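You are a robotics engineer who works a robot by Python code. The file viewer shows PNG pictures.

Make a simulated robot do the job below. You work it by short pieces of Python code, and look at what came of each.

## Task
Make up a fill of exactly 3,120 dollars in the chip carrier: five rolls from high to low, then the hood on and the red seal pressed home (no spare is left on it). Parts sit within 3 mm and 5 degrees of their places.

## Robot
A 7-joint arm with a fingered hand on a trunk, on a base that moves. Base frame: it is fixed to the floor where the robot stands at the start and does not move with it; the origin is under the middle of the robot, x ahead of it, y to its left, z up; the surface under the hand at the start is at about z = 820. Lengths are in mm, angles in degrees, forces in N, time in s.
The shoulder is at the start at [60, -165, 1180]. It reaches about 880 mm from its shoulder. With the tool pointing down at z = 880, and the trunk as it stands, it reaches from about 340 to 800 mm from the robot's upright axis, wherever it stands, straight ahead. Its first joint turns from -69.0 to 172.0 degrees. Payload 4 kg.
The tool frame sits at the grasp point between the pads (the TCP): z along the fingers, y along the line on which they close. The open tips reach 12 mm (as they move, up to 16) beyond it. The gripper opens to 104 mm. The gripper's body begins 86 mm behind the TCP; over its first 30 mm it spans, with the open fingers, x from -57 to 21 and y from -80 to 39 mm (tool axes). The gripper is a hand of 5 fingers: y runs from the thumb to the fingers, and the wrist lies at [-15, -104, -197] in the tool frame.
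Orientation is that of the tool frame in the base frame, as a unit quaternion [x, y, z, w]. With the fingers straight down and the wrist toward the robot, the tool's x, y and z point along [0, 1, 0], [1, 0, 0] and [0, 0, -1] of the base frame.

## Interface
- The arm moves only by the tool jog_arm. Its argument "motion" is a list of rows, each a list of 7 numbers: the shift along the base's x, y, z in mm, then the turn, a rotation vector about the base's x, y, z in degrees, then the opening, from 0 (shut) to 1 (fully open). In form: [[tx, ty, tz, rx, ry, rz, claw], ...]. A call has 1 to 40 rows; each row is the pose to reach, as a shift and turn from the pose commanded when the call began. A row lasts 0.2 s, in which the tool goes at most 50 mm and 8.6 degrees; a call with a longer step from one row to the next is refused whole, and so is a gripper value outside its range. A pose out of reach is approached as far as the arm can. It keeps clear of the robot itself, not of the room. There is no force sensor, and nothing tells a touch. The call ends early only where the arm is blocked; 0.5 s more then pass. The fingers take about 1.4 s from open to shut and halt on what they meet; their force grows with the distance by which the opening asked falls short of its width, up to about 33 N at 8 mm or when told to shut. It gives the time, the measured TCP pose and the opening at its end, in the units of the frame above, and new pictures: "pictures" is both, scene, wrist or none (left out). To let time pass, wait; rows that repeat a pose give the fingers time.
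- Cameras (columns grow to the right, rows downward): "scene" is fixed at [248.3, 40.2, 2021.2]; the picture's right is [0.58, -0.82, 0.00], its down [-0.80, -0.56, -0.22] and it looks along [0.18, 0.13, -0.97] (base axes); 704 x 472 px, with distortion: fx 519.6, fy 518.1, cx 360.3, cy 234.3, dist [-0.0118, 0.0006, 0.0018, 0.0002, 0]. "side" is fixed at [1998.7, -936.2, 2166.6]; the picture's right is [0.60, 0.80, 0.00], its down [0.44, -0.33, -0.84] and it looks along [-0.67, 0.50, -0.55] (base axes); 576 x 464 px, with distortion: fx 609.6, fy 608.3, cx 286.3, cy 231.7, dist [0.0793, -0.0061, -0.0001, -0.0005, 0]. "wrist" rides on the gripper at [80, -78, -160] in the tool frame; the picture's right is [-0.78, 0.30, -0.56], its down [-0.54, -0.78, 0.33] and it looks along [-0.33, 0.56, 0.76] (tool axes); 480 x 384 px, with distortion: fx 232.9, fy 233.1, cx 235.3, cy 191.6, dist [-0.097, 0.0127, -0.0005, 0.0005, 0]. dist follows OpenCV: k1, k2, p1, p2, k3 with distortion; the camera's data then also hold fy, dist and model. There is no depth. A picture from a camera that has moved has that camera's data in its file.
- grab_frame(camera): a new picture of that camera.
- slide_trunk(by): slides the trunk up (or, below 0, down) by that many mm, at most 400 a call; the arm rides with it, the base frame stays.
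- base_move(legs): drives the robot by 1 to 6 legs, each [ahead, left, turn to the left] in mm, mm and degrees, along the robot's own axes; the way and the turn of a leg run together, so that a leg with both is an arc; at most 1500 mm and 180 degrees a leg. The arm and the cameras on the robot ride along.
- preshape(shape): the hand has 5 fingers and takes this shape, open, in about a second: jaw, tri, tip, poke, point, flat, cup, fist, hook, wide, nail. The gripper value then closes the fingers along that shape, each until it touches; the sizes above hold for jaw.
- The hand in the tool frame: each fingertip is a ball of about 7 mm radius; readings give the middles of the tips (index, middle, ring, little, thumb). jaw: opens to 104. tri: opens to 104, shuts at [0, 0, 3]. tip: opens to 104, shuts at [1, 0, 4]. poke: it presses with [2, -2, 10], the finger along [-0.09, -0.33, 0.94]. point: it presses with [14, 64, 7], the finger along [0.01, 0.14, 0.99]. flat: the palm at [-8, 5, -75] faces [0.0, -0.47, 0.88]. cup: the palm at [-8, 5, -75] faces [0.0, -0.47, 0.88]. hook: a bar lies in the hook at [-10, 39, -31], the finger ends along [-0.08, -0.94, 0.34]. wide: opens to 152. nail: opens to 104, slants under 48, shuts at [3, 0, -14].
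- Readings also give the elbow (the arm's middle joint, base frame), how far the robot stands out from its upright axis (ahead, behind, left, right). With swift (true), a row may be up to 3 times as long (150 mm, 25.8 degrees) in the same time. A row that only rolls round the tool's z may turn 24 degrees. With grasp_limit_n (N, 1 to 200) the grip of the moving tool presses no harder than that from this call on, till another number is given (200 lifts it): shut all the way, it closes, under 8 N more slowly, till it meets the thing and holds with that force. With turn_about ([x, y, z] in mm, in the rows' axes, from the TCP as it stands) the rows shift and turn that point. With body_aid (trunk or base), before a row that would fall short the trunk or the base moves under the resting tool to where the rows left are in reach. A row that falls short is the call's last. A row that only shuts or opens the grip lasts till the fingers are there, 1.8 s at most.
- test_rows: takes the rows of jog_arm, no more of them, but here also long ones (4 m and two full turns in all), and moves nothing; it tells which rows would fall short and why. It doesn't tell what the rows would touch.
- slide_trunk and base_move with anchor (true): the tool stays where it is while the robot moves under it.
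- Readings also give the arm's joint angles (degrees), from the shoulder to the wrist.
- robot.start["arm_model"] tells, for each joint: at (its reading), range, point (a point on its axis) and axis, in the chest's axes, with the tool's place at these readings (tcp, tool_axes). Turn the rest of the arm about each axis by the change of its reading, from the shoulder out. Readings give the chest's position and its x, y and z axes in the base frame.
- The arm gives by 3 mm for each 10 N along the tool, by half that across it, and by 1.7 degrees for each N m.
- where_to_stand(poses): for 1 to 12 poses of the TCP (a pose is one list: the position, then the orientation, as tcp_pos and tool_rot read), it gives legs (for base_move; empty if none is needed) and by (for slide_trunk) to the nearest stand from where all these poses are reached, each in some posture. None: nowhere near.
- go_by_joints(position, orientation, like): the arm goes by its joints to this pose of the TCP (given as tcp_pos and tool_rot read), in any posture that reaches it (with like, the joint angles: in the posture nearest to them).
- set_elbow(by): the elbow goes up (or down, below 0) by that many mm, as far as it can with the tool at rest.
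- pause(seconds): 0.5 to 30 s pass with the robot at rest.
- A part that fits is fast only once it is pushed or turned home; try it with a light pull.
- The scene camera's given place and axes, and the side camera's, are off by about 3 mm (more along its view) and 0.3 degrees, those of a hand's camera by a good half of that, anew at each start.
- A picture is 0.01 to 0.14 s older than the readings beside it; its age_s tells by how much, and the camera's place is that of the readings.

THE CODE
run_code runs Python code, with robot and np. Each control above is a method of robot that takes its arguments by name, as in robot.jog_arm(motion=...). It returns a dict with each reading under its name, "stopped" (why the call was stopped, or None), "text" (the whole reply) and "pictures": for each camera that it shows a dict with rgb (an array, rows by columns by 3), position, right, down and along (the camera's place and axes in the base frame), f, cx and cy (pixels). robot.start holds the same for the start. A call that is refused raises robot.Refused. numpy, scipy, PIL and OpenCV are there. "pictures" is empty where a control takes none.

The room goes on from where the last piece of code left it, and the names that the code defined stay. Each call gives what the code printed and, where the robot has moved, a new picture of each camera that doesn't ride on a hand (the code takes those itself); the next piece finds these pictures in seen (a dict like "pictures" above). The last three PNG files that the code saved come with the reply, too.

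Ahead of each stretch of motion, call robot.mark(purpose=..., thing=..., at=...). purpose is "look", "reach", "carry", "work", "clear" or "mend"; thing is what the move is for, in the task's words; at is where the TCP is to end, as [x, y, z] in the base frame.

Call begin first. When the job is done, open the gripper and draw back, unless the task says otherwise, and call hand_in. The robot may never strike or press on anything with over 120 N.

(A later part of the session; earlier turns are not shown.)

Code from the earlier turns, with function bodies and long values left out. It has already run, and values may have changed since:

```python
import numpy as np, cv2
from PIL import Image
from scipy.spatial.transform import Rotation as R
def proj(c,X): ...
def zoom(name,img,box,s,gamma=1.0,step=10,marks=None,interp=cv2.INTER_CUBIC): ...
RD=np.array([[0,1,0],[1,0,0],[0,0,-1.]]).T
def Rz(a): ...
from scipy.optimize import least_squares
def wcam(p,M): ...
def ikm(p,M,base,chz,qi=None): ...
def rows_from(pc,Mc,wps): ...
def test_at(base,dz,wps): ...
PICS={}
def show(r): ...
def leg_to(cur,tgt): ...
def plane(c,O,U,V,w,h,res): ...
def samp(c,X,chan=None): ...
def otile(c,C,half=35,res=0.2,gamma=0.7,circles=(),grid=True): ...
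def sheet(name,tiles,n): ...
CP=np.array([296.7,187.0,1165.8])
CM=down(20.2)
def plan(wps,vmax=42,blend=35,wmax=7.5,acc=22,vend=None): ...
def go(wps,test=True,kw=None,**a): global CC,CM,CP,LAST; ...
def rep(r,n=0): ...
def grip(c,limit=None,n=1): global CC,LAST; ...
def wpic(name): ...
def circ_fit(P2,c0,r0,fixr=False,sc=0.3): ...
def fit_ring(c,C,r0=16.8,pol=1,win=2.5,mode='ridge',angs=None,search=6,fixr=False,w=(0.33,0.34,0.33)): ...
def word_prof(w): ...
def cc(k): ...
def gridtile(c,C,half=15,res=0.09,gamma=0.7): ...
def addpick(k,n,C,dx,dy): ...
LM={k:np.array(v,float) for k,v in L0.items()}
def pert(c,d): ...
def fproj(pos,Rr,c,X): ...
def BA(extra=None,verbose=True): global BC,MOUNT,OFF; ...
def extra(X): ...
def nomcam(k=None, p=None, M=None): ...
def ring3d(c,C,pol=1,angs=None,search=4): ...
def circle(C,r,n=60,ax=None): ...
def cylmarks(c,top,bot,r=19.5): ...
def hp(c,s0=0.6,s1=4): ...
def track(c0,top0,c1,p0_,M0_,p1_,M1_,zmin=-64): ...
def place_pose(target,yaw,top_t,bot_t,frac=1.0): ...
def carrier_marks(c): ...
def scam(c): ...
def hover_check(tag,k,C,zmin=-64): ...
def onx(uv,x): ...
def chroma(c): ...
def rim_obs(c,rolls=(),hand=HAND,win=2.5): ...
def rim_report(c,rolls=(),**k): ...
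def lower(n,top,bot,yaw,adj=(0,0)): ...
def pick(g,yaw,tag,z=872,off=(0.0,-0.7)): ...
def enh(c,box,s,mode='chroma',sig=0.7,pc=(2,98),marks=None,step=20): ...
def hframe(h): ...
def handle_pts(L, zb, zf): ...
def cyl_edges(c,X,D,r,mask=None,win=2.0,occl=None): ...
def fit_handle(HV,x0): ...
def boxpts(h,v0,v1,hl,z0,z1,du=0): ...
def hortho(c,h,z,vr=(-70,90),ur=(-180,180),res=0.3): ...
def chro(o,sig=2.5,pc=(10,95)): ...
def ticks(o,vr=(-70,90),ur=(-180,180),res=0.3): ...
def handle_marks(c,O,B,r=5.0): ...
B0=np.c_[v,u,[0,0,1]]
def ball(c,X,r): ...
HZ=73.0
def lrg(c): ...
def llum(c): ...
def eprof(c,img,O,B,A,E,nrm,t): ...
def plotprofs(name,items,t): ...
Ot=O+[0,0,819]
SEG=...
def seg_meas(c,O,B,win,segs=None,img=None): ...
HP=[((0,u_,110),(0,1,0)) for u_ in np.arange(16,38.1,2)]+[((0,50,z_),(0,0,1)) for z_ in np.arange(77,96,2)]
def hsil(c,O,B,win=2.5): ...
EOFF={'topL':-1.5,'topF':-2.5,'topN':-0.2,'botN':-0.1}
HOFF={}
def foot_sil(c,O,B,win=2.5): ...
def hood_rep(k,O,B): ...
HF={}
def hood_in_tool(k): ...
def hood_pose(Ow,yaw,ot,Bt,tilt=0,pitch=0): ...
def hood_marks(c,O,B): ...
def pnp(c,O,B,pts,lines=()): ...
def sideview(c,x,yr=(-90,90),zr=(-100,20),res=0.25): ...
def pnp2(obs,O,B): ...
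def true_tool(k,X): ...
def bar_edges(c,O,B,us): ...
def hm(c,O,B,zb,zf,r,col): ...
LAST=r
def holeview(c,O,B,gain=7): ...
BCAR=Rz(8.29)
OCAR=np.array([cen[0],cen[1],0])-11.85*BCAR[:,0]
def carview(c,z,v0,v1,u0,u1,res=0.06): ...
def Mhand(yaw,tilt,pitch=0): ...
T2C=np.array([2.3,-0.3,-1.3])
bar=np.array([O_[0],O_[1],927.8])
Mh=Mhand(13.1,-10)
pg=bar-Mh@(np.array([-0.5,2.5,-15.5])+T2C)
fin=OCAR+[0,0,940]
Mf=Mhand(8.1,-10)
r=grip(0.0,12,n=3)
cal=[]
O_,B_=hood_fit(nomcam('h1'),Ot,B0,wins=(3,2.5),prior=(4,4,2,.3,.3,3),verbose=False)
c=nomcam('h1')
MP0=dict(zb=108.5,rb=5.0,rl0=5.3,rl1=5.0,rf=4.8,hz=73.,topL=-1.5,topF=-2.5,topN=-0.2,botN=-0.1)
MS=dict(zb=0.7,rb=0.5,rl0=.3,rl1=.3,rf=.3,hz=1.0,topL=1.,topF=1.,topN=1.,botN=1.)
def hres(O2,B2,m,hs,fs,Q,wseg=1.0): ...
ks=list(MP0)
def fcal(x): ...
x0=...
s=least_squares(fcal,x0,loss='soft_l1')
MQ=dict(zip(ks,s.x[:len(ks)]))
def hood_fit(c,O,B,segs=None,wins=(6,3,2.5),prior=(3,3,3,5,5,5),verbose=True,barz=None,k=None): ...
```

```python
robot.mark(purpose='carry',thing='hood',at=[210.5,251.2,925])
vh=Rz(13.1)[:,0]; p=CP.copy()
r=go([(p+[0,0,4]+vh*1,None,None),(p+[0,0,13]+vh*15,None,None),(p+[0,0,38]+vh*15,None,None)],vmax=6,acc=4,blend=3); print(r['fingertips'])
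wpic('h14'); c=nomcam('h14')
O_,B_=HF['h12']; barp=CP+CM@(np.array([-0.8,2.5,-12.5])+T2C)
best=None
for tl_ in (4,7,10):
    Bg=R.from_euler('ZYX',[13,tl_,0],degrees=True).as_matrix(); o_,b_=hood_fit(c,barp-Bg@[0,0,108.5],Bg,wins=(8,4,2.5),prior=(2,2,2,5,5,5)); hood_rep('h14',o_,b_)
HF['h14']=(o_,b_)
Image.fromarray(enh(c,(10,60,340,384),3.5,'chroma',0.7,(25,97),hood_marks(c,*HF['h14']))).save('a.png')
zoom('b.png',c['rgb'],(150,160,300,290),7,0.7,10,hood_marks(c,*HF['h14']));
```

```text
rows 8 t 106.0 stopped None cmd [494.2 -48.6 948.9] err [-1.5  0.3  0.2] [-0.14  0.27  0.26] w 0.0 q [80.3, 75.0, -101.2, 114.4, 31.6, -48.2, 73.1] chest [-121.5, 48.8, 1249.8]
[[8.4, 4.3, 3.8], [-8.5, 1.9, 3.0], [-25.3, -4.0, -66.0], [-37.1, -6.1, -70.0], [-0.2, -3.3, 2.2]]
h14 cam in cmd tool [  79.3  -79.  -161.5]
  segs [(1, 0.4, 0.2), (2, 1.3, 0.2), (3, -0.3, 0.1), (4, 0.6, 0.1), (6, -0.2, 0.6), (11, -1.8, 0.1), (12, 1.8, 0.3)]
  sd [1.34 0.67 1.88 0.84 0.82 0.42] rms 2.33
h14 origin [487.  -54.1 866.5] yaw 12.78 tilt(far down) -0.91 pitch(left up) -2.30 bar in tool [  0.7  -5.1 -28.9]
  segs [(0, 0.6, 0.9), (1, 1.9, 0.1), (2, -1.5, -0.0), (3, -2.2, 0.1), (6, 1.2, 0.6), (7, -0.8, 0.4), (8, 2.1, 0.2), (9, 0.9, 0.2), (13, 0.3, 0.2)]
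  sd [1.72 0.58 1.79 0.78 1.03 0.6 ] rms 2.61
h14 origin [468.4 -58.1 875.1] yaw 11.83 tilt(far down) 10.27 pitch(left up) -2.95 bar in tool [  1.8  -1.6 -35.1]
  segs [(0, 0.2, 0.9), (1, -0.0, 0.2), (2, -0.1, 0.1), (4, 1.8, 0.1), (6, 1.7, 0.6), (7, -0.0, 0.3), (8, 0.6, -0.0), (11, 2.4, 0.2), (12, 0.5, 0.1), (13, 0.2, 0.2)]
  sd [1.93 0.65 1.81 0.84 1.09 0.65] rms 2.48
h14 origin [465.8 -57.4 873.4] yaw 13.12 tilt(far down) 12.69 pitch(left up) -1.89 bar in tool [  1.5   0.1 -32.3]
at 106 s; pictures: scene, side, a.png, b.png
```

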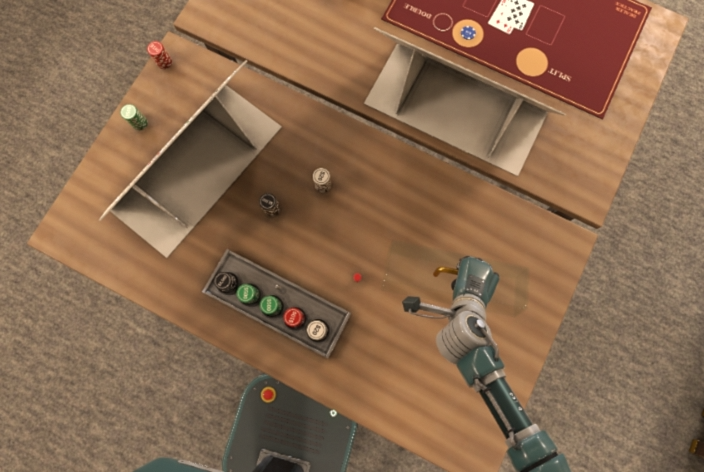

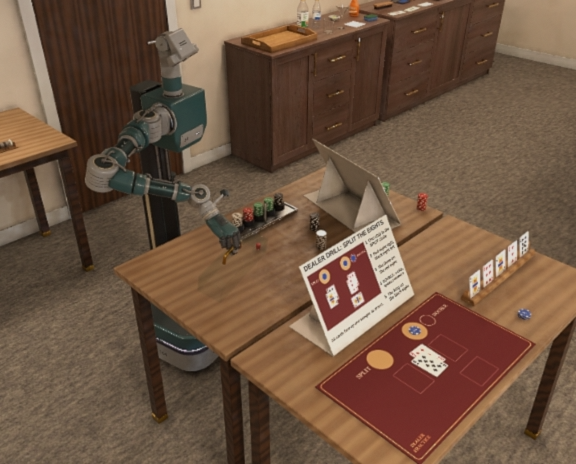

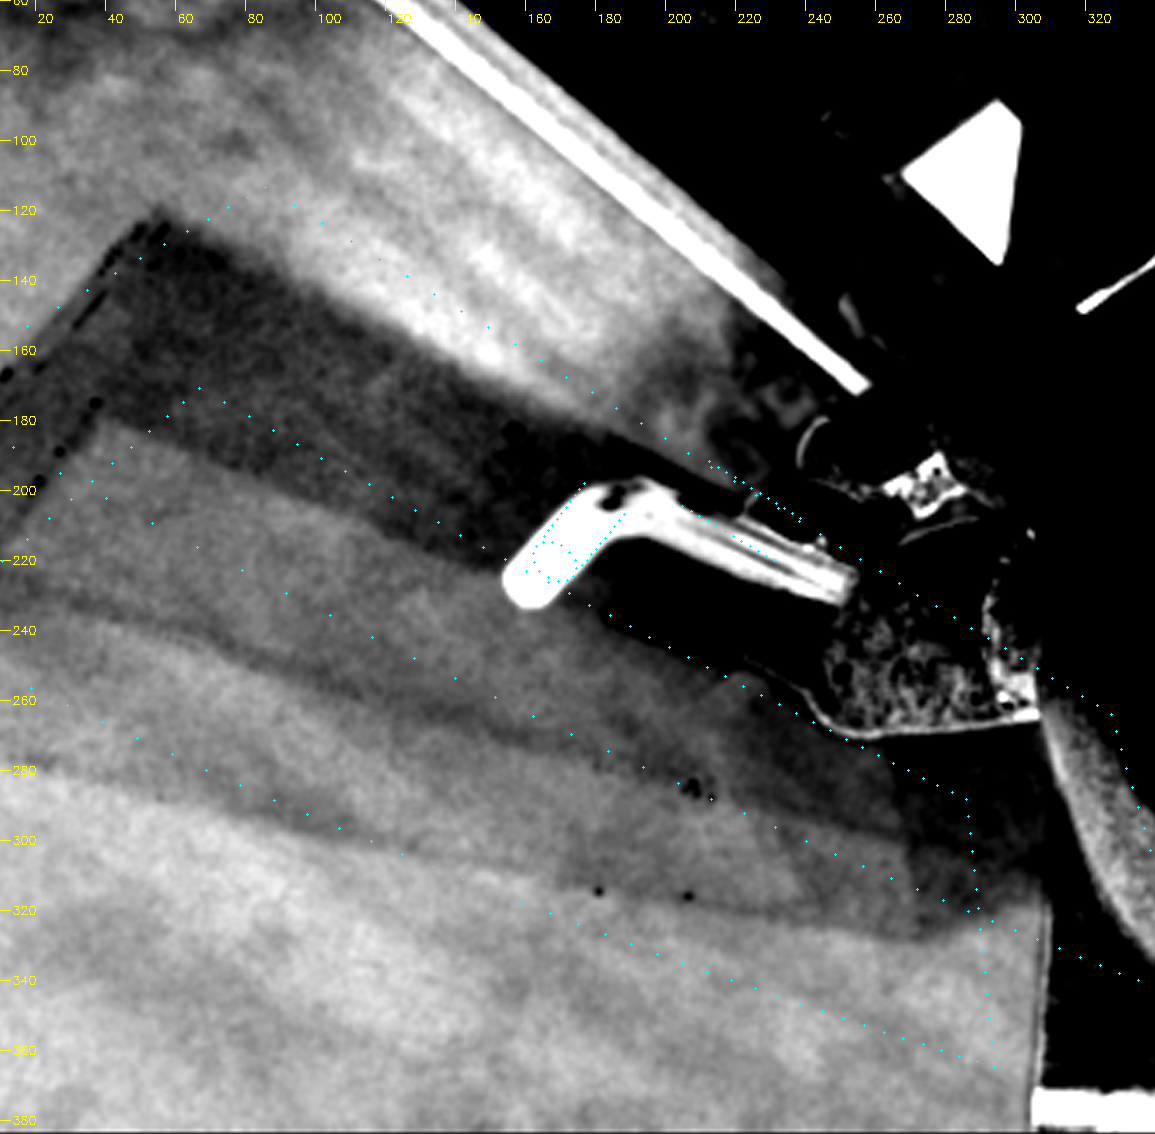

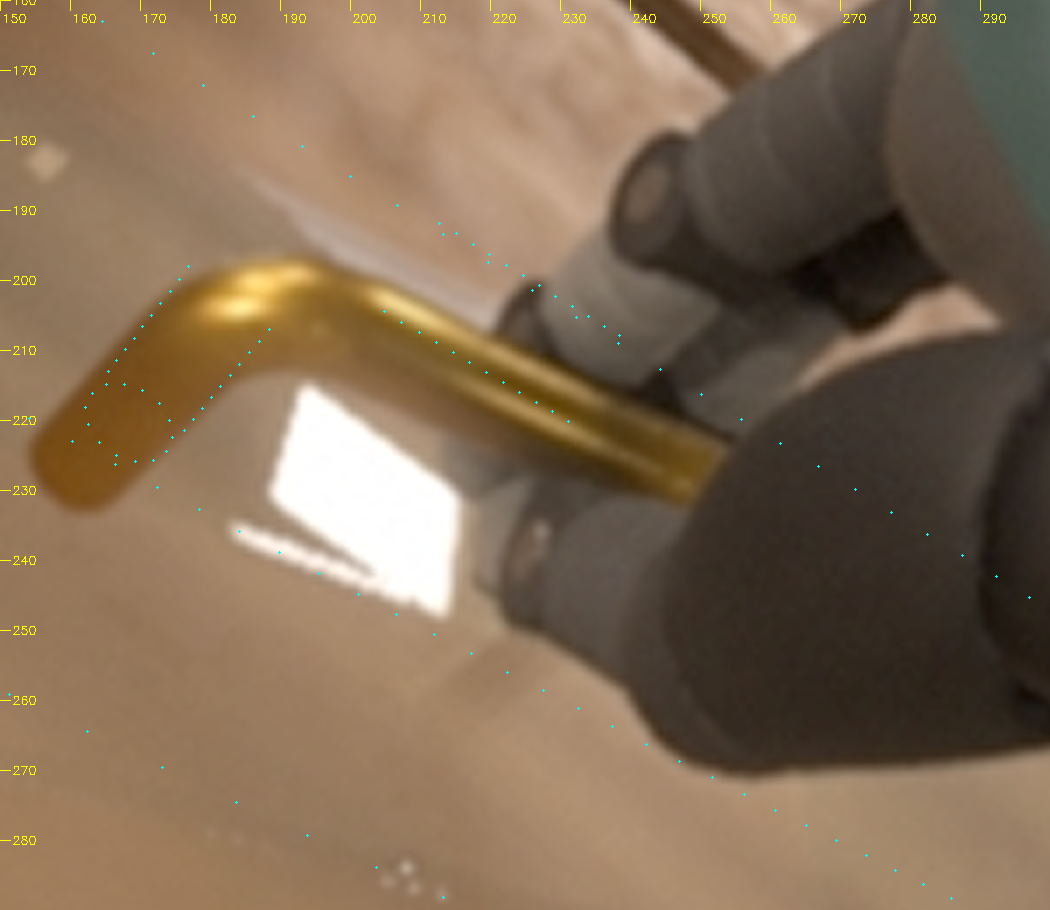

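```python
c=wpic('h15'); sc=robot.grab_frame(camera='scene')['pictures']['scene']; sd=robot.grab_frame(camera='side')['pictures']['side']
PICS['s15']=sc; PICS['d15']=sd
a=zoom(None,c['rgb'],(0,0,480,384),2.4,0.8,20); b=enh(c,(0,0,480,384),2.4)
Image.fromarray(a).save('a.png'); Image.fromarray(b).save('b.png')
d=np.abs(np.asarray(c['rgb']).astype(float)-np.asarray(PICS['h14']['rgb']).astype(float)).mean(2); d=cv2.GaussianBlur(d,(0,0),1)
print(d.mean(),d.max())
Image.fromarray(cv2.resize(np.clip(d*10,0,255).astype(np.uint8),None,fx=2,fy=2)).save('c.png')
print(SEG if 'SEG' in globals() else None, HP, MQ)
```

```text
h15 cam in cmd tool [  79.3  -79.  -161.5]
10.493075167021344 25.337407589562797
[('topL', (-30, 152, 73.0), (10, 152, 73.0), (0, 1, 0), 1), ('topL', (14, 152, 73.0), (54, 152, 73.0), (0, 1, 0), 1), ('topF', (60, 95, 73.0), (60, 145, 73.0), (1, 0, 0), 1), ('topF', (60, 35, 73.0), (60, 90, 73.0), (1, 0, 0), 1), ('topN', (-36, 90, 73.0), (-36, 140, 73.0), (-1, 0, 0), 1), ('topN', (-36, 35, 73.0), (-36, 85, 73.0), (-1, 0, 0), 1), ('topN', (-36, -20, 73.0), (-36, 30, 73.0), (-1, 0, 0), 1), ('topN', (-36, -80, 73.0), (-36, -25, 73.0), (-1, 0, 0), 1), ('topN', (-36, -140, 73.0), (-36, -85, 73.0), (-1, 0, 0), 1), ('botN', (-36, 90, 0), (-36, 140, 0), (-1, 0, 0), 1), ('botN', (-36, 35, 0), (-36, 85, 0), (-1, 0, 0), 1), ('botN', (-36, -20, 0), (-36, 30, 0), (-1, 0, 0), 1), ('botN', (-36, -80, 0), (-36, -25, 0), (-1, 0, 0), 1), ('botN', (-36, -140, 0), (-36, -85, 0), (-1, 0, 0), 1)] [((0, np.float64(16.0), 110), (0, 1, 0)), ((0, np.float64(18.0), 110), (0, 1, 0)), ((0, np.float64(20.0), 110), (0, 1, 0)), ((0, np.float64(22.0), 110), (0, 1, 0)), ((0, np.float64(24.0), 110), (0, 1, 0)), ((0, np.float64(26.0), 110), (0, 1, 0)), ((0, np.float64(28.0), 110), (0, 1, 0)), ((0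, np.float64(30.0), 110), (0, 1, 0)), ((0, np.float64(32.0), 110), (0, 1, 0)), ((0, np.float64(34.0), 110), (0, 1, 0)), ((0, np.float64(36.0), 110), (0, 1, 0)), ((0, np.float64(38.0), 110), (0, 1, 0)), ((0, 50, np.int64(77)), (0, 0, 1)), ((0, 50, np.int64(79)), (0, 0, 1)), ((0, 50, np.int64(81)), (0, 0, 1)), ((0, 50, np.int64(83)), (0, 0, 1)), ((0, 50, np.int64(85)), (0, 0, 1)), ((0, 50, np.int64(87)), (0, 0, 1)), ((0, 50, np.int64(89)), (0, 0, 1)), ((0, 50, np.int64(91)), (0, 0, 1)), ((0, 50, np.int64(93)), (0, 0, 1)), ((0, 50, np.int64(95)), (0, 0, 1))] {'zb': np.float64(108.70168542429899), 'rb': np.float64(5.056316296459813), 'rl0': np.float64(5.1855831674180175), 'rl1': np.float64(5.1985328522814855), 'rf': np.float64(4.944786068795635), 'hz': np.float64(72.46684574864764), 'topL': np.float64(-0.2943305687516091), 'topF': np.float64(-1.8127453566804397), 'topN': np.float64(0.2765281899745739), 'botN': np.float64(0.07739537787435039)}
at 106 s; pictures: a.png, b.png, c.png
```

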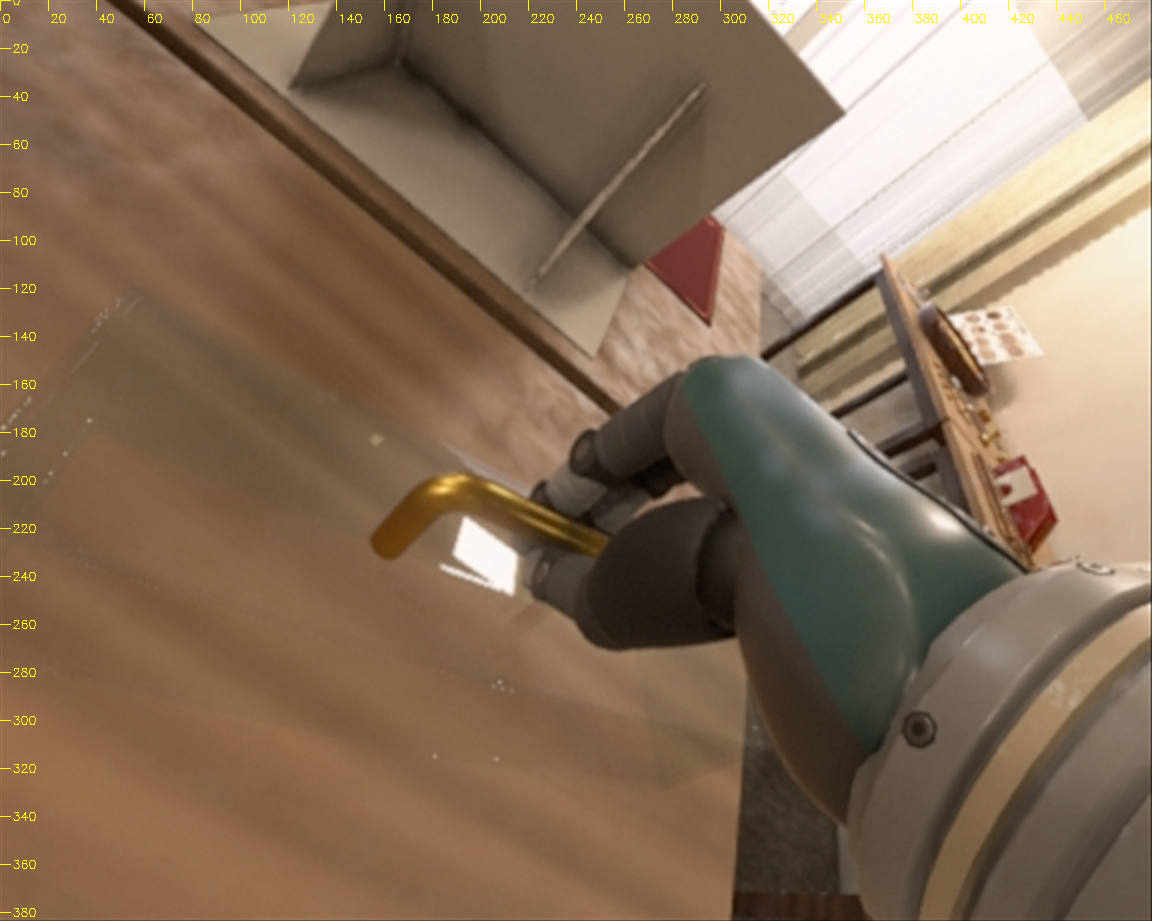

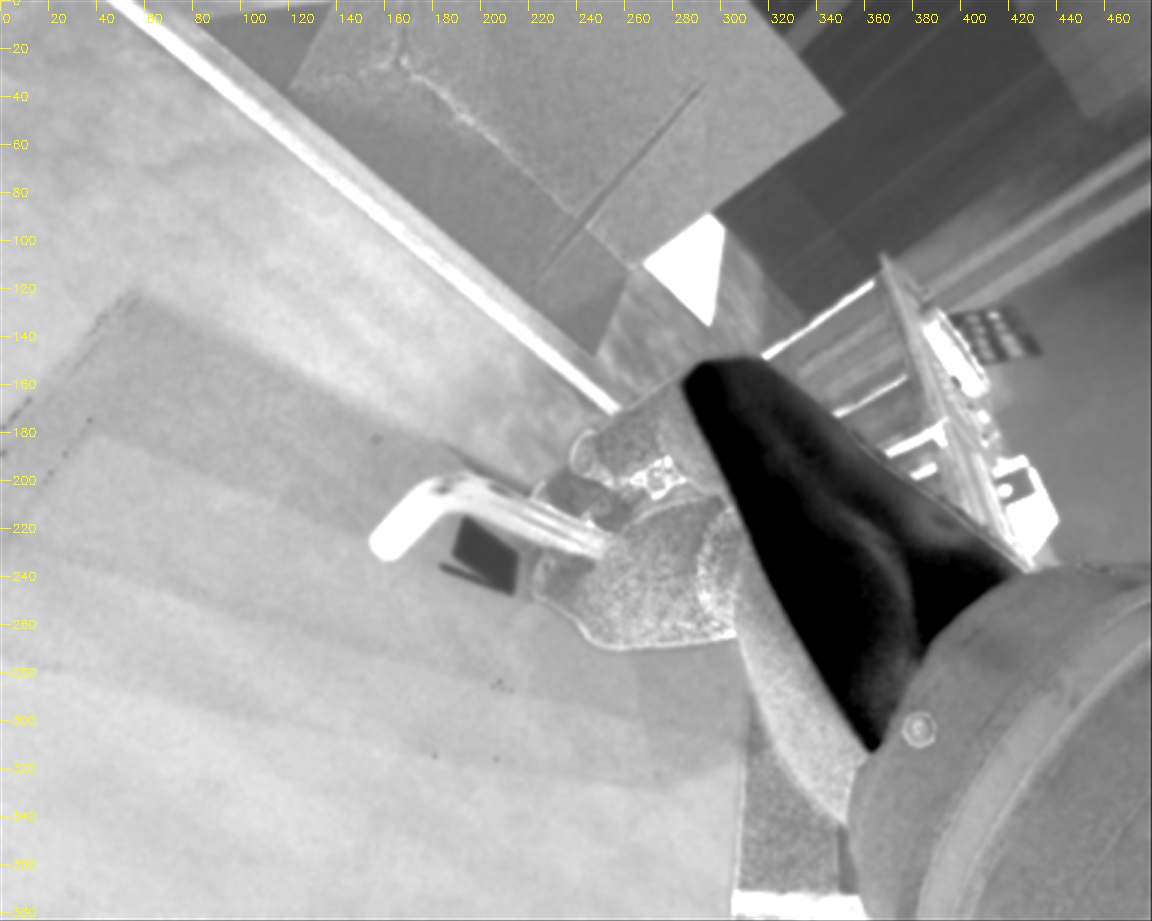

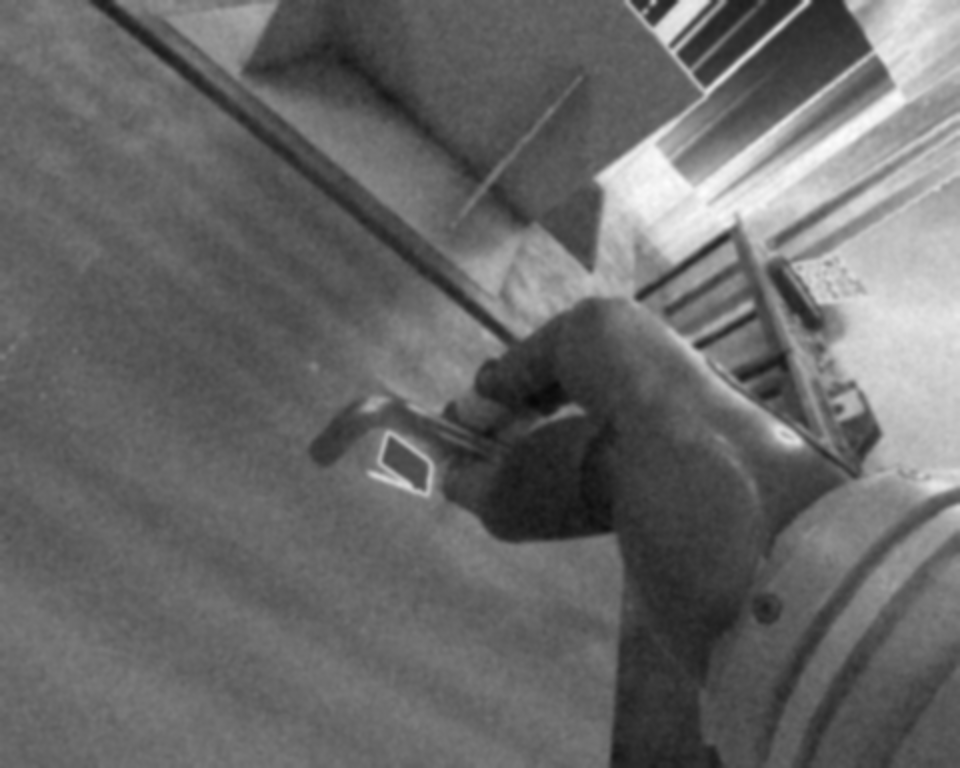

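```python
c=nomcam('h15')
O0=np.array([485,-48,845.]); B0=R.from_euler('ZYX',[26,10,0],degrees=True).as_matrix()
obs=[(c,(0,50,HZ),(161.5,226)),(c,(0,47,107),(186,204)),(c,(58.5,152,HZ),(56,119)),(c,(56,149,0),(38,180)),(c,(-36,-152,0),(275,330))]
O1,B1=pnp2(obs,O0,B0); hood_rep('h15',O1,B1)
O2,B2=hood_fit(c,O1,B1,wins=(5,3,2.5),prior=(5,5,5,8,8,8)); hood_rep('h15',O2,B2)
Image.fromarray(enh(c,(0,100,340,384),3.6,marks=hood_marks(c,O2,B2))).save('a.png')
s=scam(sc)
px=proj(s,O2+B2@[12,0,40])[0]; print(px)
box=(int(px[0])-100,int(px[1])-100,int(px[0])+100,int(px[1])+100)
Image.fromarray(np.hstack([zoom(None,sc['rgb'],box,4,0.8,20),enh(s,box,4,marks=hood_marks(s,O2,B2))])).save('b.png')
```

```text
res [-1.1  0.3  1.3 -0.7 -0.9  0.1  1.1  0.2 -0.6  0.1]
h15 origin [473.3 -48.7 855.8] yaw 25.26 tilt(far down) 11.54 pitch(left up) 4.13 bar in tool [  1.5   5.2 -13.8]
  segs [(0, 0.8, 1.6), (1, 1.1, 2.3), (2, -0.2, 0.9), (3, -0.3, 1.0), (4, 0.6, 1.2), (5, 1.0, 1.0), (6, 1.1, 1.0), (7, 1.0, 0.9), (8, 0.9, 0.7), (9, 0.2, 1.2), (10, -0.0, 0.9), (11, 0.3, 0.7), (12, 0.5, 0.7), (13, -0.2, 1.2)]
  sd [0.55 0.32 0.76 0.4  0.22 0.18] rms 2.63
h15 origin [473.8 -50.8 861.9] yaw 24.23 tilt(far down) 9.58 pitch(left up) 1.86 bar in tool [  2.5   2.  -21.4]
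[455.51628915 277.83697512]
at 106 s; pictures: a.png, b.png
```

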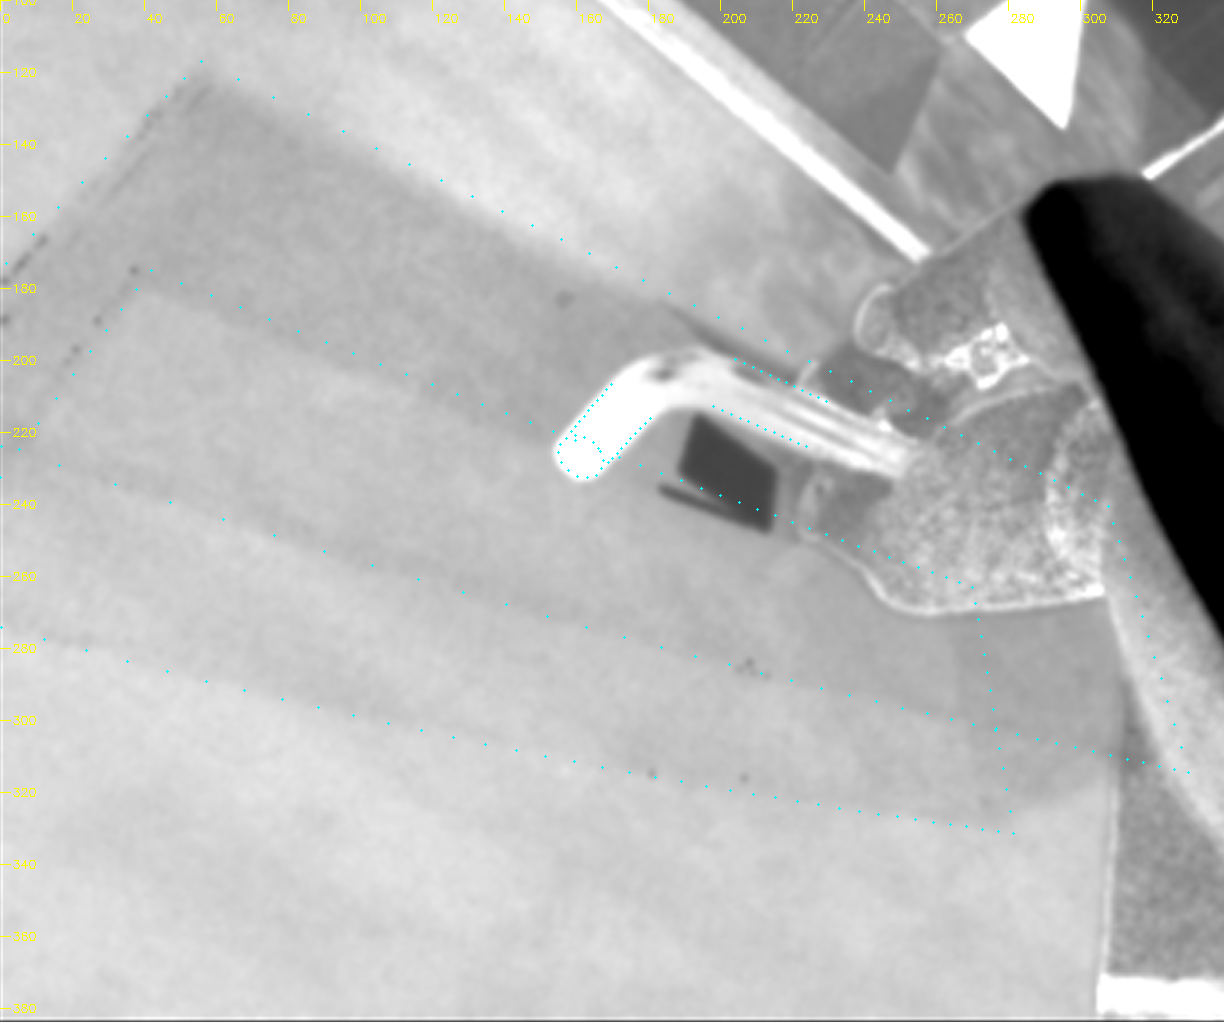

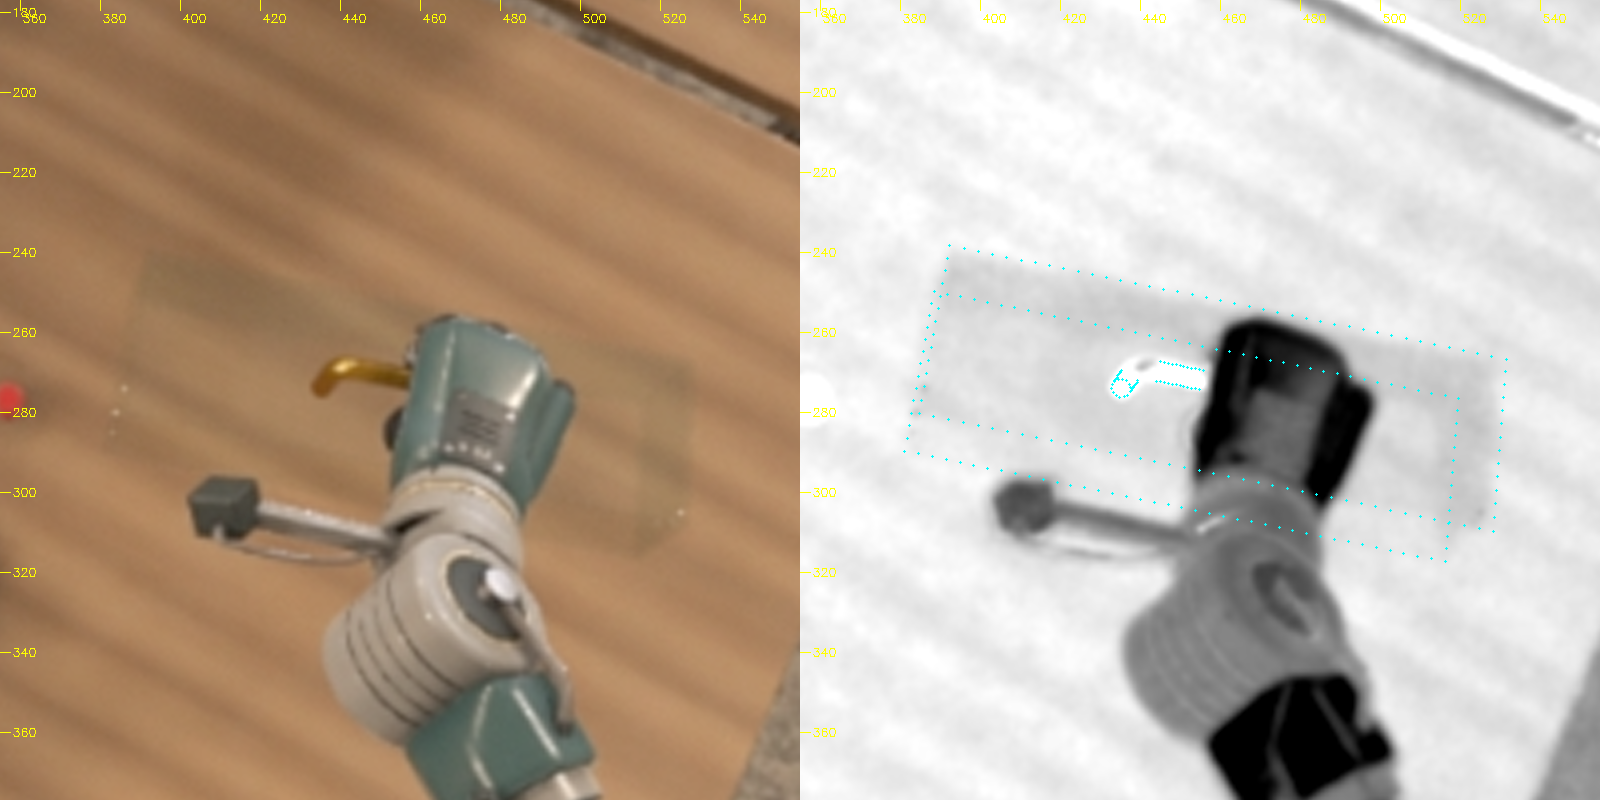

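```python
m=seg_meas(c,O2,B2,2.5); hs=hsil(c,O2,B2); fs=foot_sil(c,O2,B2)
r=hres(O2,B2,m,hs,fs,MQ); print(r[:len(m)].round(1)); print([k for k in hs if k in HOFF]); print(r[len(m):].round(1))
print({k:round(v[0],1) for k,v in hs.items()})
print(EOFF); print(LAST['text'])
Image.fromarray(zoom(None,c['rgb'],(140,170,280,270),9,0.8,10,marks=hood_marks(c,O2,B2))).save('a.png')
```

```text
[ 0.6 -0.2 -0.5 -0.7  0.4 -0.7 -0.9 -0.7 -0.4 -0.1  0.5 -0.3 -0.9  1. ]
[(0, 1), (1, 1), (2, 1), (3, 1), (4, 1), (5, 1), (6, 1), (7, 1), (8, 1), (9, 1), (11, 1), (12, -1), (12, 1), (13, -1), (13, 1), (14, -1), (14, 1), (15, -1), (15, 1), (16, -1), (16, 1), (17, -1), (17, 1), (18, -1), (18, 1), (19, -1), (19, 1), (20, -1), (20, 1), (21, -1), (21, 1)]
[-8.5 -8.7 -9.2  1.  -9.7  0.8  0.2  0.5  0.2  0.7  4.3  0.3  1.   0.6
  0.7 -0.   0.5  0.3  0.3 -0.4  0.7 -0.4  0.7 -1.4  0.3 -0.9 -0.  -0.5
 -0.3 -1.  -0.3 -0.5 -0.8 -0.3 -0.1 -0.3 -0.4 -0.4]
{(0, -1): np.float64(5.4), (0, 1): np.float64(3.4), (1, -1): np.float64(5.2), (1, 1): np.float64(3.3), (2, -1): np.float64(5.1), (2, 1): np.float64(3.2), (3, -1): np.float64(5.1), (3, 1): np.float64(6.2), (4, -1): np.float64(4.9), (4, 1): np.float64(3.0), (5, -1): np.float64(4.5), (5, 1): np.float64(6.2), (6, -1): np.float64(4.7), (6, 1): np.float64(6.0), (7, -1): np.float64(4.8), (7, 1): np.float64(6.1), (8, 1): np.float64(6.0), (9, 1): np.float64(6.1), (11, -1): np.float64(4.8), (11, 1): np.float64(7.2), (12, -1): np.float64(5.1), (12, 1): np.float64(5.5), (13, -1): np.float64(5.0), (13, 1): np.float64(5.4), (14, -1): np.float64(5.2), (14, 1): np.float64(5.3), (15, -1): np.float64(5.1), (15, 1): np.float64(5.3), (16, -1): np.float64(5.3), (16, 1): np.float64(5.4), (17, -1): np.float64(5.3), (17, 1): np.float64(5.4), (18, -1): np.float64(5.6), (18, 1):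 np.float64(5.3), (19, -1): np.float64(5.4), (19, 1): np.float64(5.2), (20, -1): np.float64(5.3), (20, 1): np.float64(5.1), (21, -1): np.float64(5.5), (21, 1): np.float64(5.1)}
{'topL': -1.5, 'topF': -2.5, 'topN': -0.2, 'botN': -0.1}
time_s: 106.0
tcp_pos: [492.7, -48.3, 949.1]
tool_rot: [0.618, 0.782, 0.066, 0.053]
width: 0.0
shape: tri
fingertips: [[8.4, 4.3, 3.8], [-8.5, 1.9, 3.0], [-25.3, -4.0, -66.0], [-37.1, -6.1, -70.0], [-0.2, -3.3, 2.2]]
joint angles: [80.3, 75.0, -101.2, 114.4, 31.6, -48.2, 73.1]
elbow: [198.1, -345.8, 1228.5]
joints allow a turn about the tool's z of: [120.0, -30.0]
trunk travel left (down, up): [-741.0, 169.0]
robot x, y, heading: [-126.4, 52.1, 20.2]
stands out: [584.0, 240.0, 240.0, 563.0]
chest position: [-121.5, 48.8, 1249.8]
chest axes: [[0.9377, 0.3474, -0.0023], [-0.3474, 0.9377, 0.0038], [0.0035, -0.0028, 1.0]]
at 106 s; pictures: a.png
```

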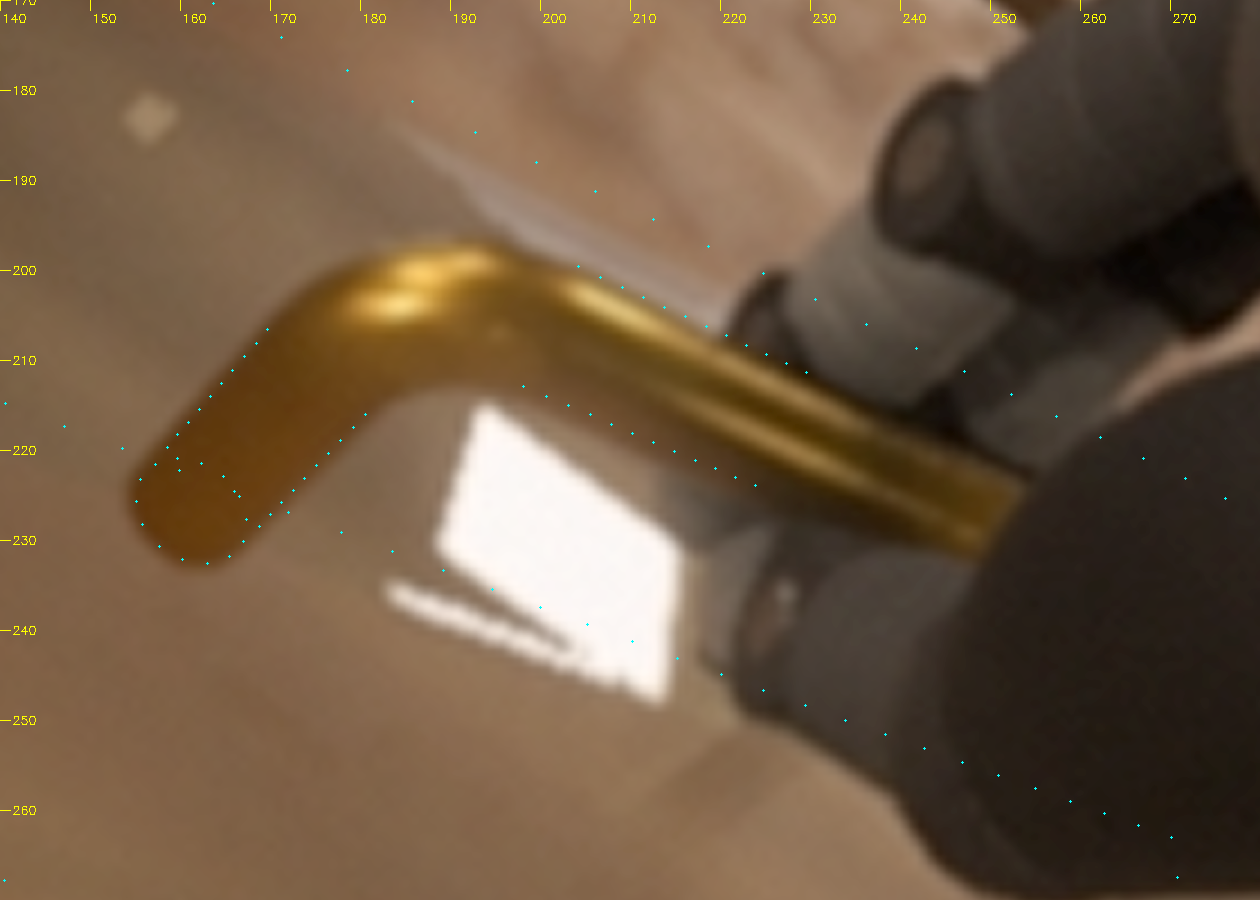

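```python
SSEG=[('F',(58.2,30,HZ),(58.2,140,HZ),(1,0,0)),('F',(58.2,-145,HZ),(58.2,-95,HZ),(1,0,0)),
      ('L',(-30,151.7,0),(52,151.7,0),(0,1,0)),('R',(-30,-151.7,HZ),(52,-151.7,HZ),(0,-1,0)),('N',(-36,100,0),(-36,148,0),(-1,0,0)),('N',(-36,-148,0),(-36,-110,0),(-1,0,0))]
import matplotlib; matplotlib.use('Agg'); import matplotlib.pyplot as plt
fig,ax=plt.subplots(2,3,figsize=(14,8)); img=lrg(s)
for (n,A,E,nr),a_ in zip(SSEG,ax.ravel()):
    t=np.arange(-25,25,0.25); p=eprof(s,img,O2,B2,np.array(A,float),E,nr,t); a_.plot(t,p); a_.set_title(n+str(A)); a_.grid()
plt.savefig('a.png'); plt.close()
```

```text
Traceback (most recent call last):
  File "code80", line 4, in <module>
    import matplotlib; matplotlib.use('Agg'); import matplotlib.pyplot as plt
    ^^^^^^^^^^^^^^^^^
ModuleNotFoundError: No module named 'matplotlib'
at 106 s; pictures: none, as the robot has not moved
```

```python
def plotp(curves,w=420,h=300):
    out=[]
    for t,p,title in curves:
        o=np.full((h,w,3),255,np.uint8); x=((t-t[0])/(t[-1]-t[0])*(w-1)); y=(h-20)-(p-p.min())/(np.ptp(p)+1e-9)*(h-50)
        for g in range(int(np.ceil(t[0]/5)*5),int(t[-1])+1,5):
            gx=int((g-t[0])/(t[-1]-t[0])*(w-1)); cv2.line(o,(gx,0),(gx,h),(120,120,255) if g==0 else (210,210,210),1); cv2.putText(o,str(g),(gx,h-4),0,0.35,(0,0,0),1)
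        cv2.polylines(o,[np.c_[x,y].astype(np.int32)],False,(200,0,0),1); cv2.putText(o,title+' %.3f'%np.ptp(p),(4,14),0,0.45,(0,0,0),1); out.append(o)
    while len(out)%3: out.append(np.full((h,w,3),255,np.uint8))
    return np.vstack([np.hstack(out[i:i+3]) for i in range(0,len(out),3)])
img=lrg(s); t=np.arange(-25,25,0.25)
Image.fromarray(plotp([(t,eprof(s,img,O2,B2,np.array(A,float),E,nr,t),n+str(A)) for n,A,E,nr in SSEG])).save('a.png')
def hood_fit2(c,O,B,segs=None,wins=(3,2.5),prior=(3,3,3,5,5,5),drop=lambda k:False,barz=None,k=None,verbose=True):
    piv=np.array([0,0,108.]); Op,Bp=O.copy(),B.copy()
    for win in wins:
        m=seg_meas(c,O,B,win,segs); hs={k_:v for k_,v in hsil(c,O,B).items() if not drop(k_)}; fs=foot_sil(c,O,B)
        def pose(x):
            B2=B@R.from_rotvec(np.radians(x[3:])).as_matrix(); return O+B@piv+B@x[:3]-B2@piv,B2
        def fp(x):
            O2,B2=pose(x); d=Bp.T@(O2+B2@piv-Op-Bp@piv)
            return np.r_[hres(O2,B2,m,hs,fs,MQ),np.r_[d,np.degrees(R.from_matrix(Bp.T@B2).as_rotvec())]/np.array(prior)]
        s_=least_squares(fp,np.zeros(6),loss='cauchy'); O,B=pose(s_.x)
    if verbose: print('  seg res',[(m[i][0],float(round(s_.fun[i],1))) for i in range(len(m))]); print('  sd',np.sqrt(np.diag(np.linalg.inv(s_.jac.T@s_.jac))).round(2),'med abs',np.median(np.abs(s_.fun[:-6])).round(2))
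    return O,B
O3,B3=hood_fit2(c,O2,B2,drop=lambda k:k[0]<12); hood_rep('h15',O3,B3)
O4,B4=hood_fit2(c,O2,B2); hood_rep('h15',O4,B4)
for k in HF: hood_rep(k,*HF[k])
```

```text
seg res [(0, 0.8), (1, -0.0), (2, -0.6), (3, -0.4), (4, -0.1), (5, -0.9), (6, -1.1), (7, -0.6), (8, -0.1), (9, -0.3), (10, 0.6), (11, -0.2), (12, -0.7), (13, 1.2)]
  sd [0.61 0.37 0.95 0.46 0.24 0.21] med abs 0.42
h15 origin [473.7 -50.6 861.5] yaw 24.29 tilt(far down) 9.66 pitch(left up) 2.09 bar in tool [  2.4   2.1 -20.9]
  seg res [(0, 0.6), (1, 0.0), (2, -0.5), (3, -0.3), (4, 0.0), (5, -0.7), (6, -0.9), (7, -0.6), (8, 0.0), (9, -0.3), (10, 0.3), (11, -0.2), (12, -0.9), (13, 1.3)]
  sd [0.54 0.32 0.73 0.4  0.22 0.19] med abs 0.41
h15 origin [473.7 -50.5 861.3] yaw 24.30 tilt(far down) 9.64 pitch(left up) 2.15 bar in tool [  2.3   2.1 -20.8]
h2 origin [526.5 -63.1 819.2] yaw 9.16 tilt(far down) -0.25 pitch(left up) -0.06 bar in tool [-0.5  0.4 -1.2]
h3 origin [523.6 -61.9 821.5] yaw 9.57 tilt(far down) 0.90 pitch(left up) -0.27 bar in tool [ 1.5 -0.  -3.5]
h4 origin [517.5 -62.2 850.8] yaw 9.49 tilt(far down) 4.54 pitch(left up) 0.57 bar in tool [ 0.6  0.9 -2.4]
h5 origin [491.7 -35.6 933.2] yaw 5.27 tilt(far down) 0.62 pitch(left up) 0.31 bar in tool [-0.2  0.8 -3.6]
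h5b origin [491.3 -36.  934.3] yaw 4.97 tilt(far down) 0.46 pitch(left up) -0.02 bar in tool [ 0.1  0.2 -4.8]
h6 origin [478.1 -40.1 949.6] yaw -10.60 tilt(far down) 9.59 pitch(left up) -6.35 bar in tool [  3.6   8.  -17.2]
h6b origin [478.8 -40.2 953. ] yaw -10.09 tilt(far down) 7.24 pitch(left up) -6.21 bar in tool [  4.6   4.7 -21.7]
h7 origin [495.  -43.8 816.8] yaw 15.31 tilt(far down) -0.43 pitch(left up) 0.50 bar in tool [  3.9   7.5 -17.5]
h8 origin [495.  -44.7 819.3] yaw 15.22 tilt(far down) -0.05 pitch(left up) 0.35 bar in tool [-0.9 -1.   0.7]
h9 origin [494.5 -44.5 819.5] yaw 15.43 tilt(far down) -0.23 pitch(left up) 0.64 bar in tool [ 2.  -0.9  1.3]
h10 origin [503.4 -54.7 843.3] yaw 13.89 tilt(far down) -4.42 pitch(left up) -8.21 bar in tool [ 7.  -2.8  0.8]
h11 origin [478.9 -50.5 818.3] yaw 13.30 tilt(far down) 0.13 pitch(left up) 0.54 bar in tool [  0.4 -18.2  23.6]
h12 origin [478.  -50.6 820.2] yaw 12.73 tilt(far down) -0.91 pitch(left up) 0.04 bar in tool [  1.6   0.4 -19.6]
h13 origin [478.8 -51.2 822.5] yaw 12.81 tilt(far down) -1.23 pitch(left up) -0.59 bar in tool [  2.1   0.8 -21.8]
h14 origin [465.8 -57.4 873.4] yaw 13.12 tilt(far down) 12.69 pitch(left up) -1.89 bar in tool [  1.5   0.1 -32.3]
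at 106 s; pictures: a.png
```

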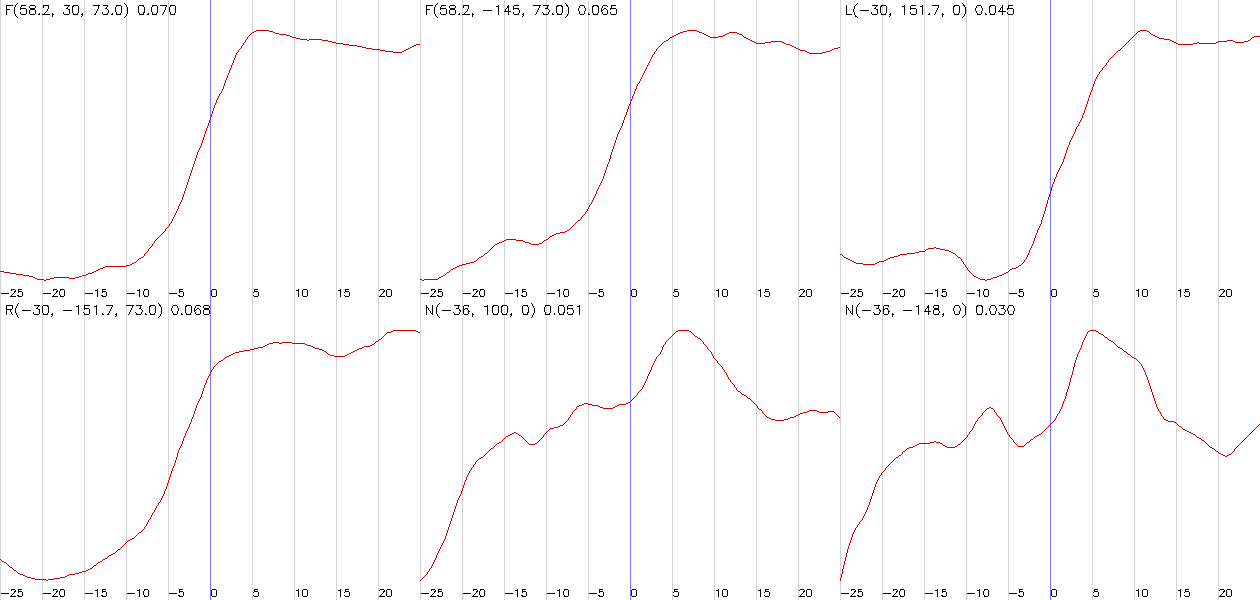

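```python
HF['h15']=(O4,B4)
ot,Bt=hood_in_tool('h15')
HOLE=np.array([42.2,0,72.5]); POST=np.array(LM['post']); print(POST,OCAR,BCAR.round(3))
def pose_for_hole(h,yaw,tilt,pitch,ot,Bt):
    Bw=R.from_euler('ZYX',[yaw,tilt,pitch],degrees=True).as_matrix(); return hood_pose(np.array(h)-Bw@HOLE,yaw,ot,Bt,tilt,pitch)
h=np.r_[POST[:2],1008]+8*BCAR[:,0]
p1,M1=pose_for_hole(h,8.29,9.64,0,ot,Bt); print(p1.round(1),R.from_matrix(M1@RD.T).as_euler('ZYX',degrees=True).round(1))
Mmid=R.from_rotvec(0.15*R.from_matrix(M1@CM.T).as_rotvec()).as_matrix()@CM
pm=CP+np.array([-25,30,0]); pm[2]=p1[2]+6
wps=[(pm,Mmid,None),(p1,M1,None)]
rows,_,_,_=plan(wps,vmax=28,acc=6,blend=55); print(len(rows)); 
# clearance of the hood's lower edge along the way
q=np.array([[x,y,0] for x in np.linspace(-36,59,8) for y in np.linspace(-152,152,30)])
for rw in rows[::2]:
    M=R.from_rotvec(np.radians(rw[3:6])).as_matrix()@CM; p=CP+rw[:3]; X=p+(M@ot)+q@(M@Bt).T
    print(p.round(0),'low',X[:,2].min().round(0),'d post',np.linalg.norm(X[:,:2]-POST[:2],axis=1).min().round(0),'d s5',np.linalg.norm(X[:,:2]-np.array(LM['s5'])[:2],axis=1).min().round(0),'d seal',np.linalg.norm(X[:,:2]-[375,135],axis=1).min().round(0))
print(robot.test_rows(motion=rows.tolist())['text'])
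```

```text
[252.33804309 257.24116223 918.66805384] [210.46365904 251.17000495   0.        ] [[ 0.99  -0.144  0.   ]
 [ 0.144  0.99   0.   ]
 [ 0.     0.     1.   ]]
[ 226.9  250.2 1031.3] [ -2.2 -10.4  -2.1]
20
[492. -47. 955.] low 852.0 d post 221.0 d s5 163.0 d seal 55.0
[485. -37. 983.] low 880.0 d post 208.0 d s5 153.0 d seal 43.0
[ 466.  -15. 1023.] low 921.0 d post 179.0 d s5 132.0 d seal 15.0
[ 431.   24. 1036.] low 935.0 d post 128.0 d s5 101.0 d seal 3.0
[ 395.   64. 1035.] low 935.0 d post 74.0 d s5 83.0 d seal 4.0
[ 358.  104. 1035.] low 934.0 d post 20.0 d s5 63.0 d seal 5.0
[ 322.  145. 1034.] low 934.0 d post 1.0 d s5 39.0 d seal 11.0
[ 286.  185. 1033.] low 934.0 d post 6.0 d s5 12.0 d seal 39.0
[ 252.  223. 1032.] low 934.0 d post 7.0 d s5 6.0 d seal 68.0
[ 231.  245. 1031.] low 934.0 d post 3.0 d s5 5.0 d seal 87.0
every row is in reach
fingertips at the last pose, as now bent (base frame): [[231.0, 259.0, 1029.0], [228.0, 241.0, 1030.0], [208.0, 229.0, 1097.0], [205.0, 217.0, 1101.0], [223.0, 251.0, 1029.0]]
at 106 s; pictures: scene, side
```

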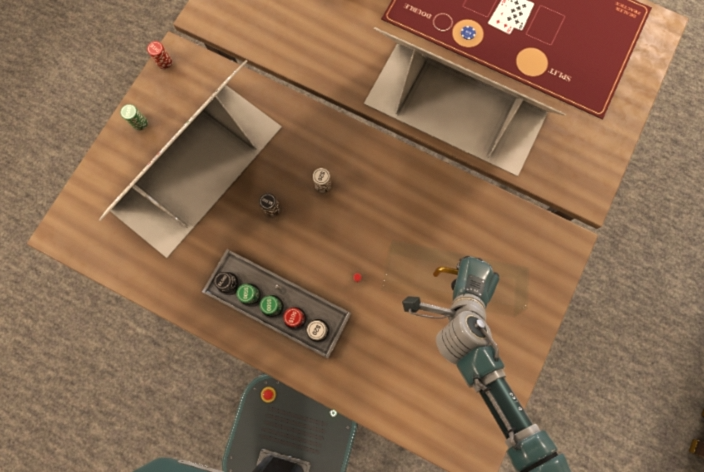

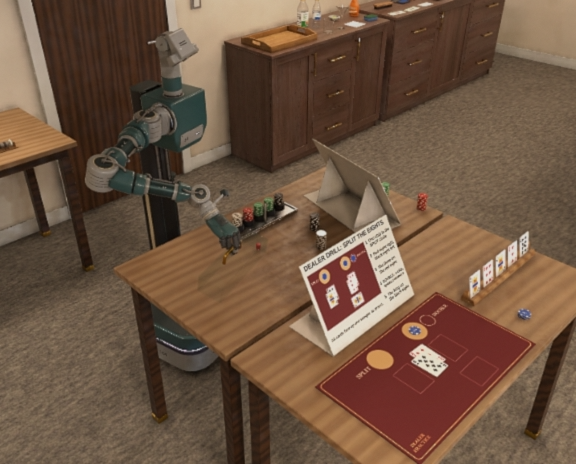

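```python
robot.mark(purpose='carry',thing='hood',at=[float(x) for x in p1])
pm[2]=p1[2]+22
r=go([(pm,Mmid,None),(p1,M1,None)],vmax=28,acc=6,blend=60)
c=wpic('h16'); c=nomcam('h16')
Op,Bp=CP+CM@ot,CM@Bt
Image.fromarray(zoom(None,c['rgb'],(0,0,480,384),2.6,0.8,20,marks=hood_marks(c,Op,Bp)+carrier_marks(c))).save('a.png')
Image.fromarray(enh(c,(0,80,360,384),3.4,marks=hood_marks(c,Op,Bp))).save('b.png')
```

```text
rows 20 t 110.6 stopped None cmd [ 226.9  250.2 1031.3] err [-2.2  0.5  1.1] [0.1  0.22 0.34] w 0.0 q [106.7, 1.2, -109.5, 123.9, 67.0, -104.4, 143.3] chest [-122.5, 51.1, 1251.8]
h16 cam in cmd tool [  79.5  -78.2 -162. ]
at 111 s; pictures: scene, side, a.png, b.png
```

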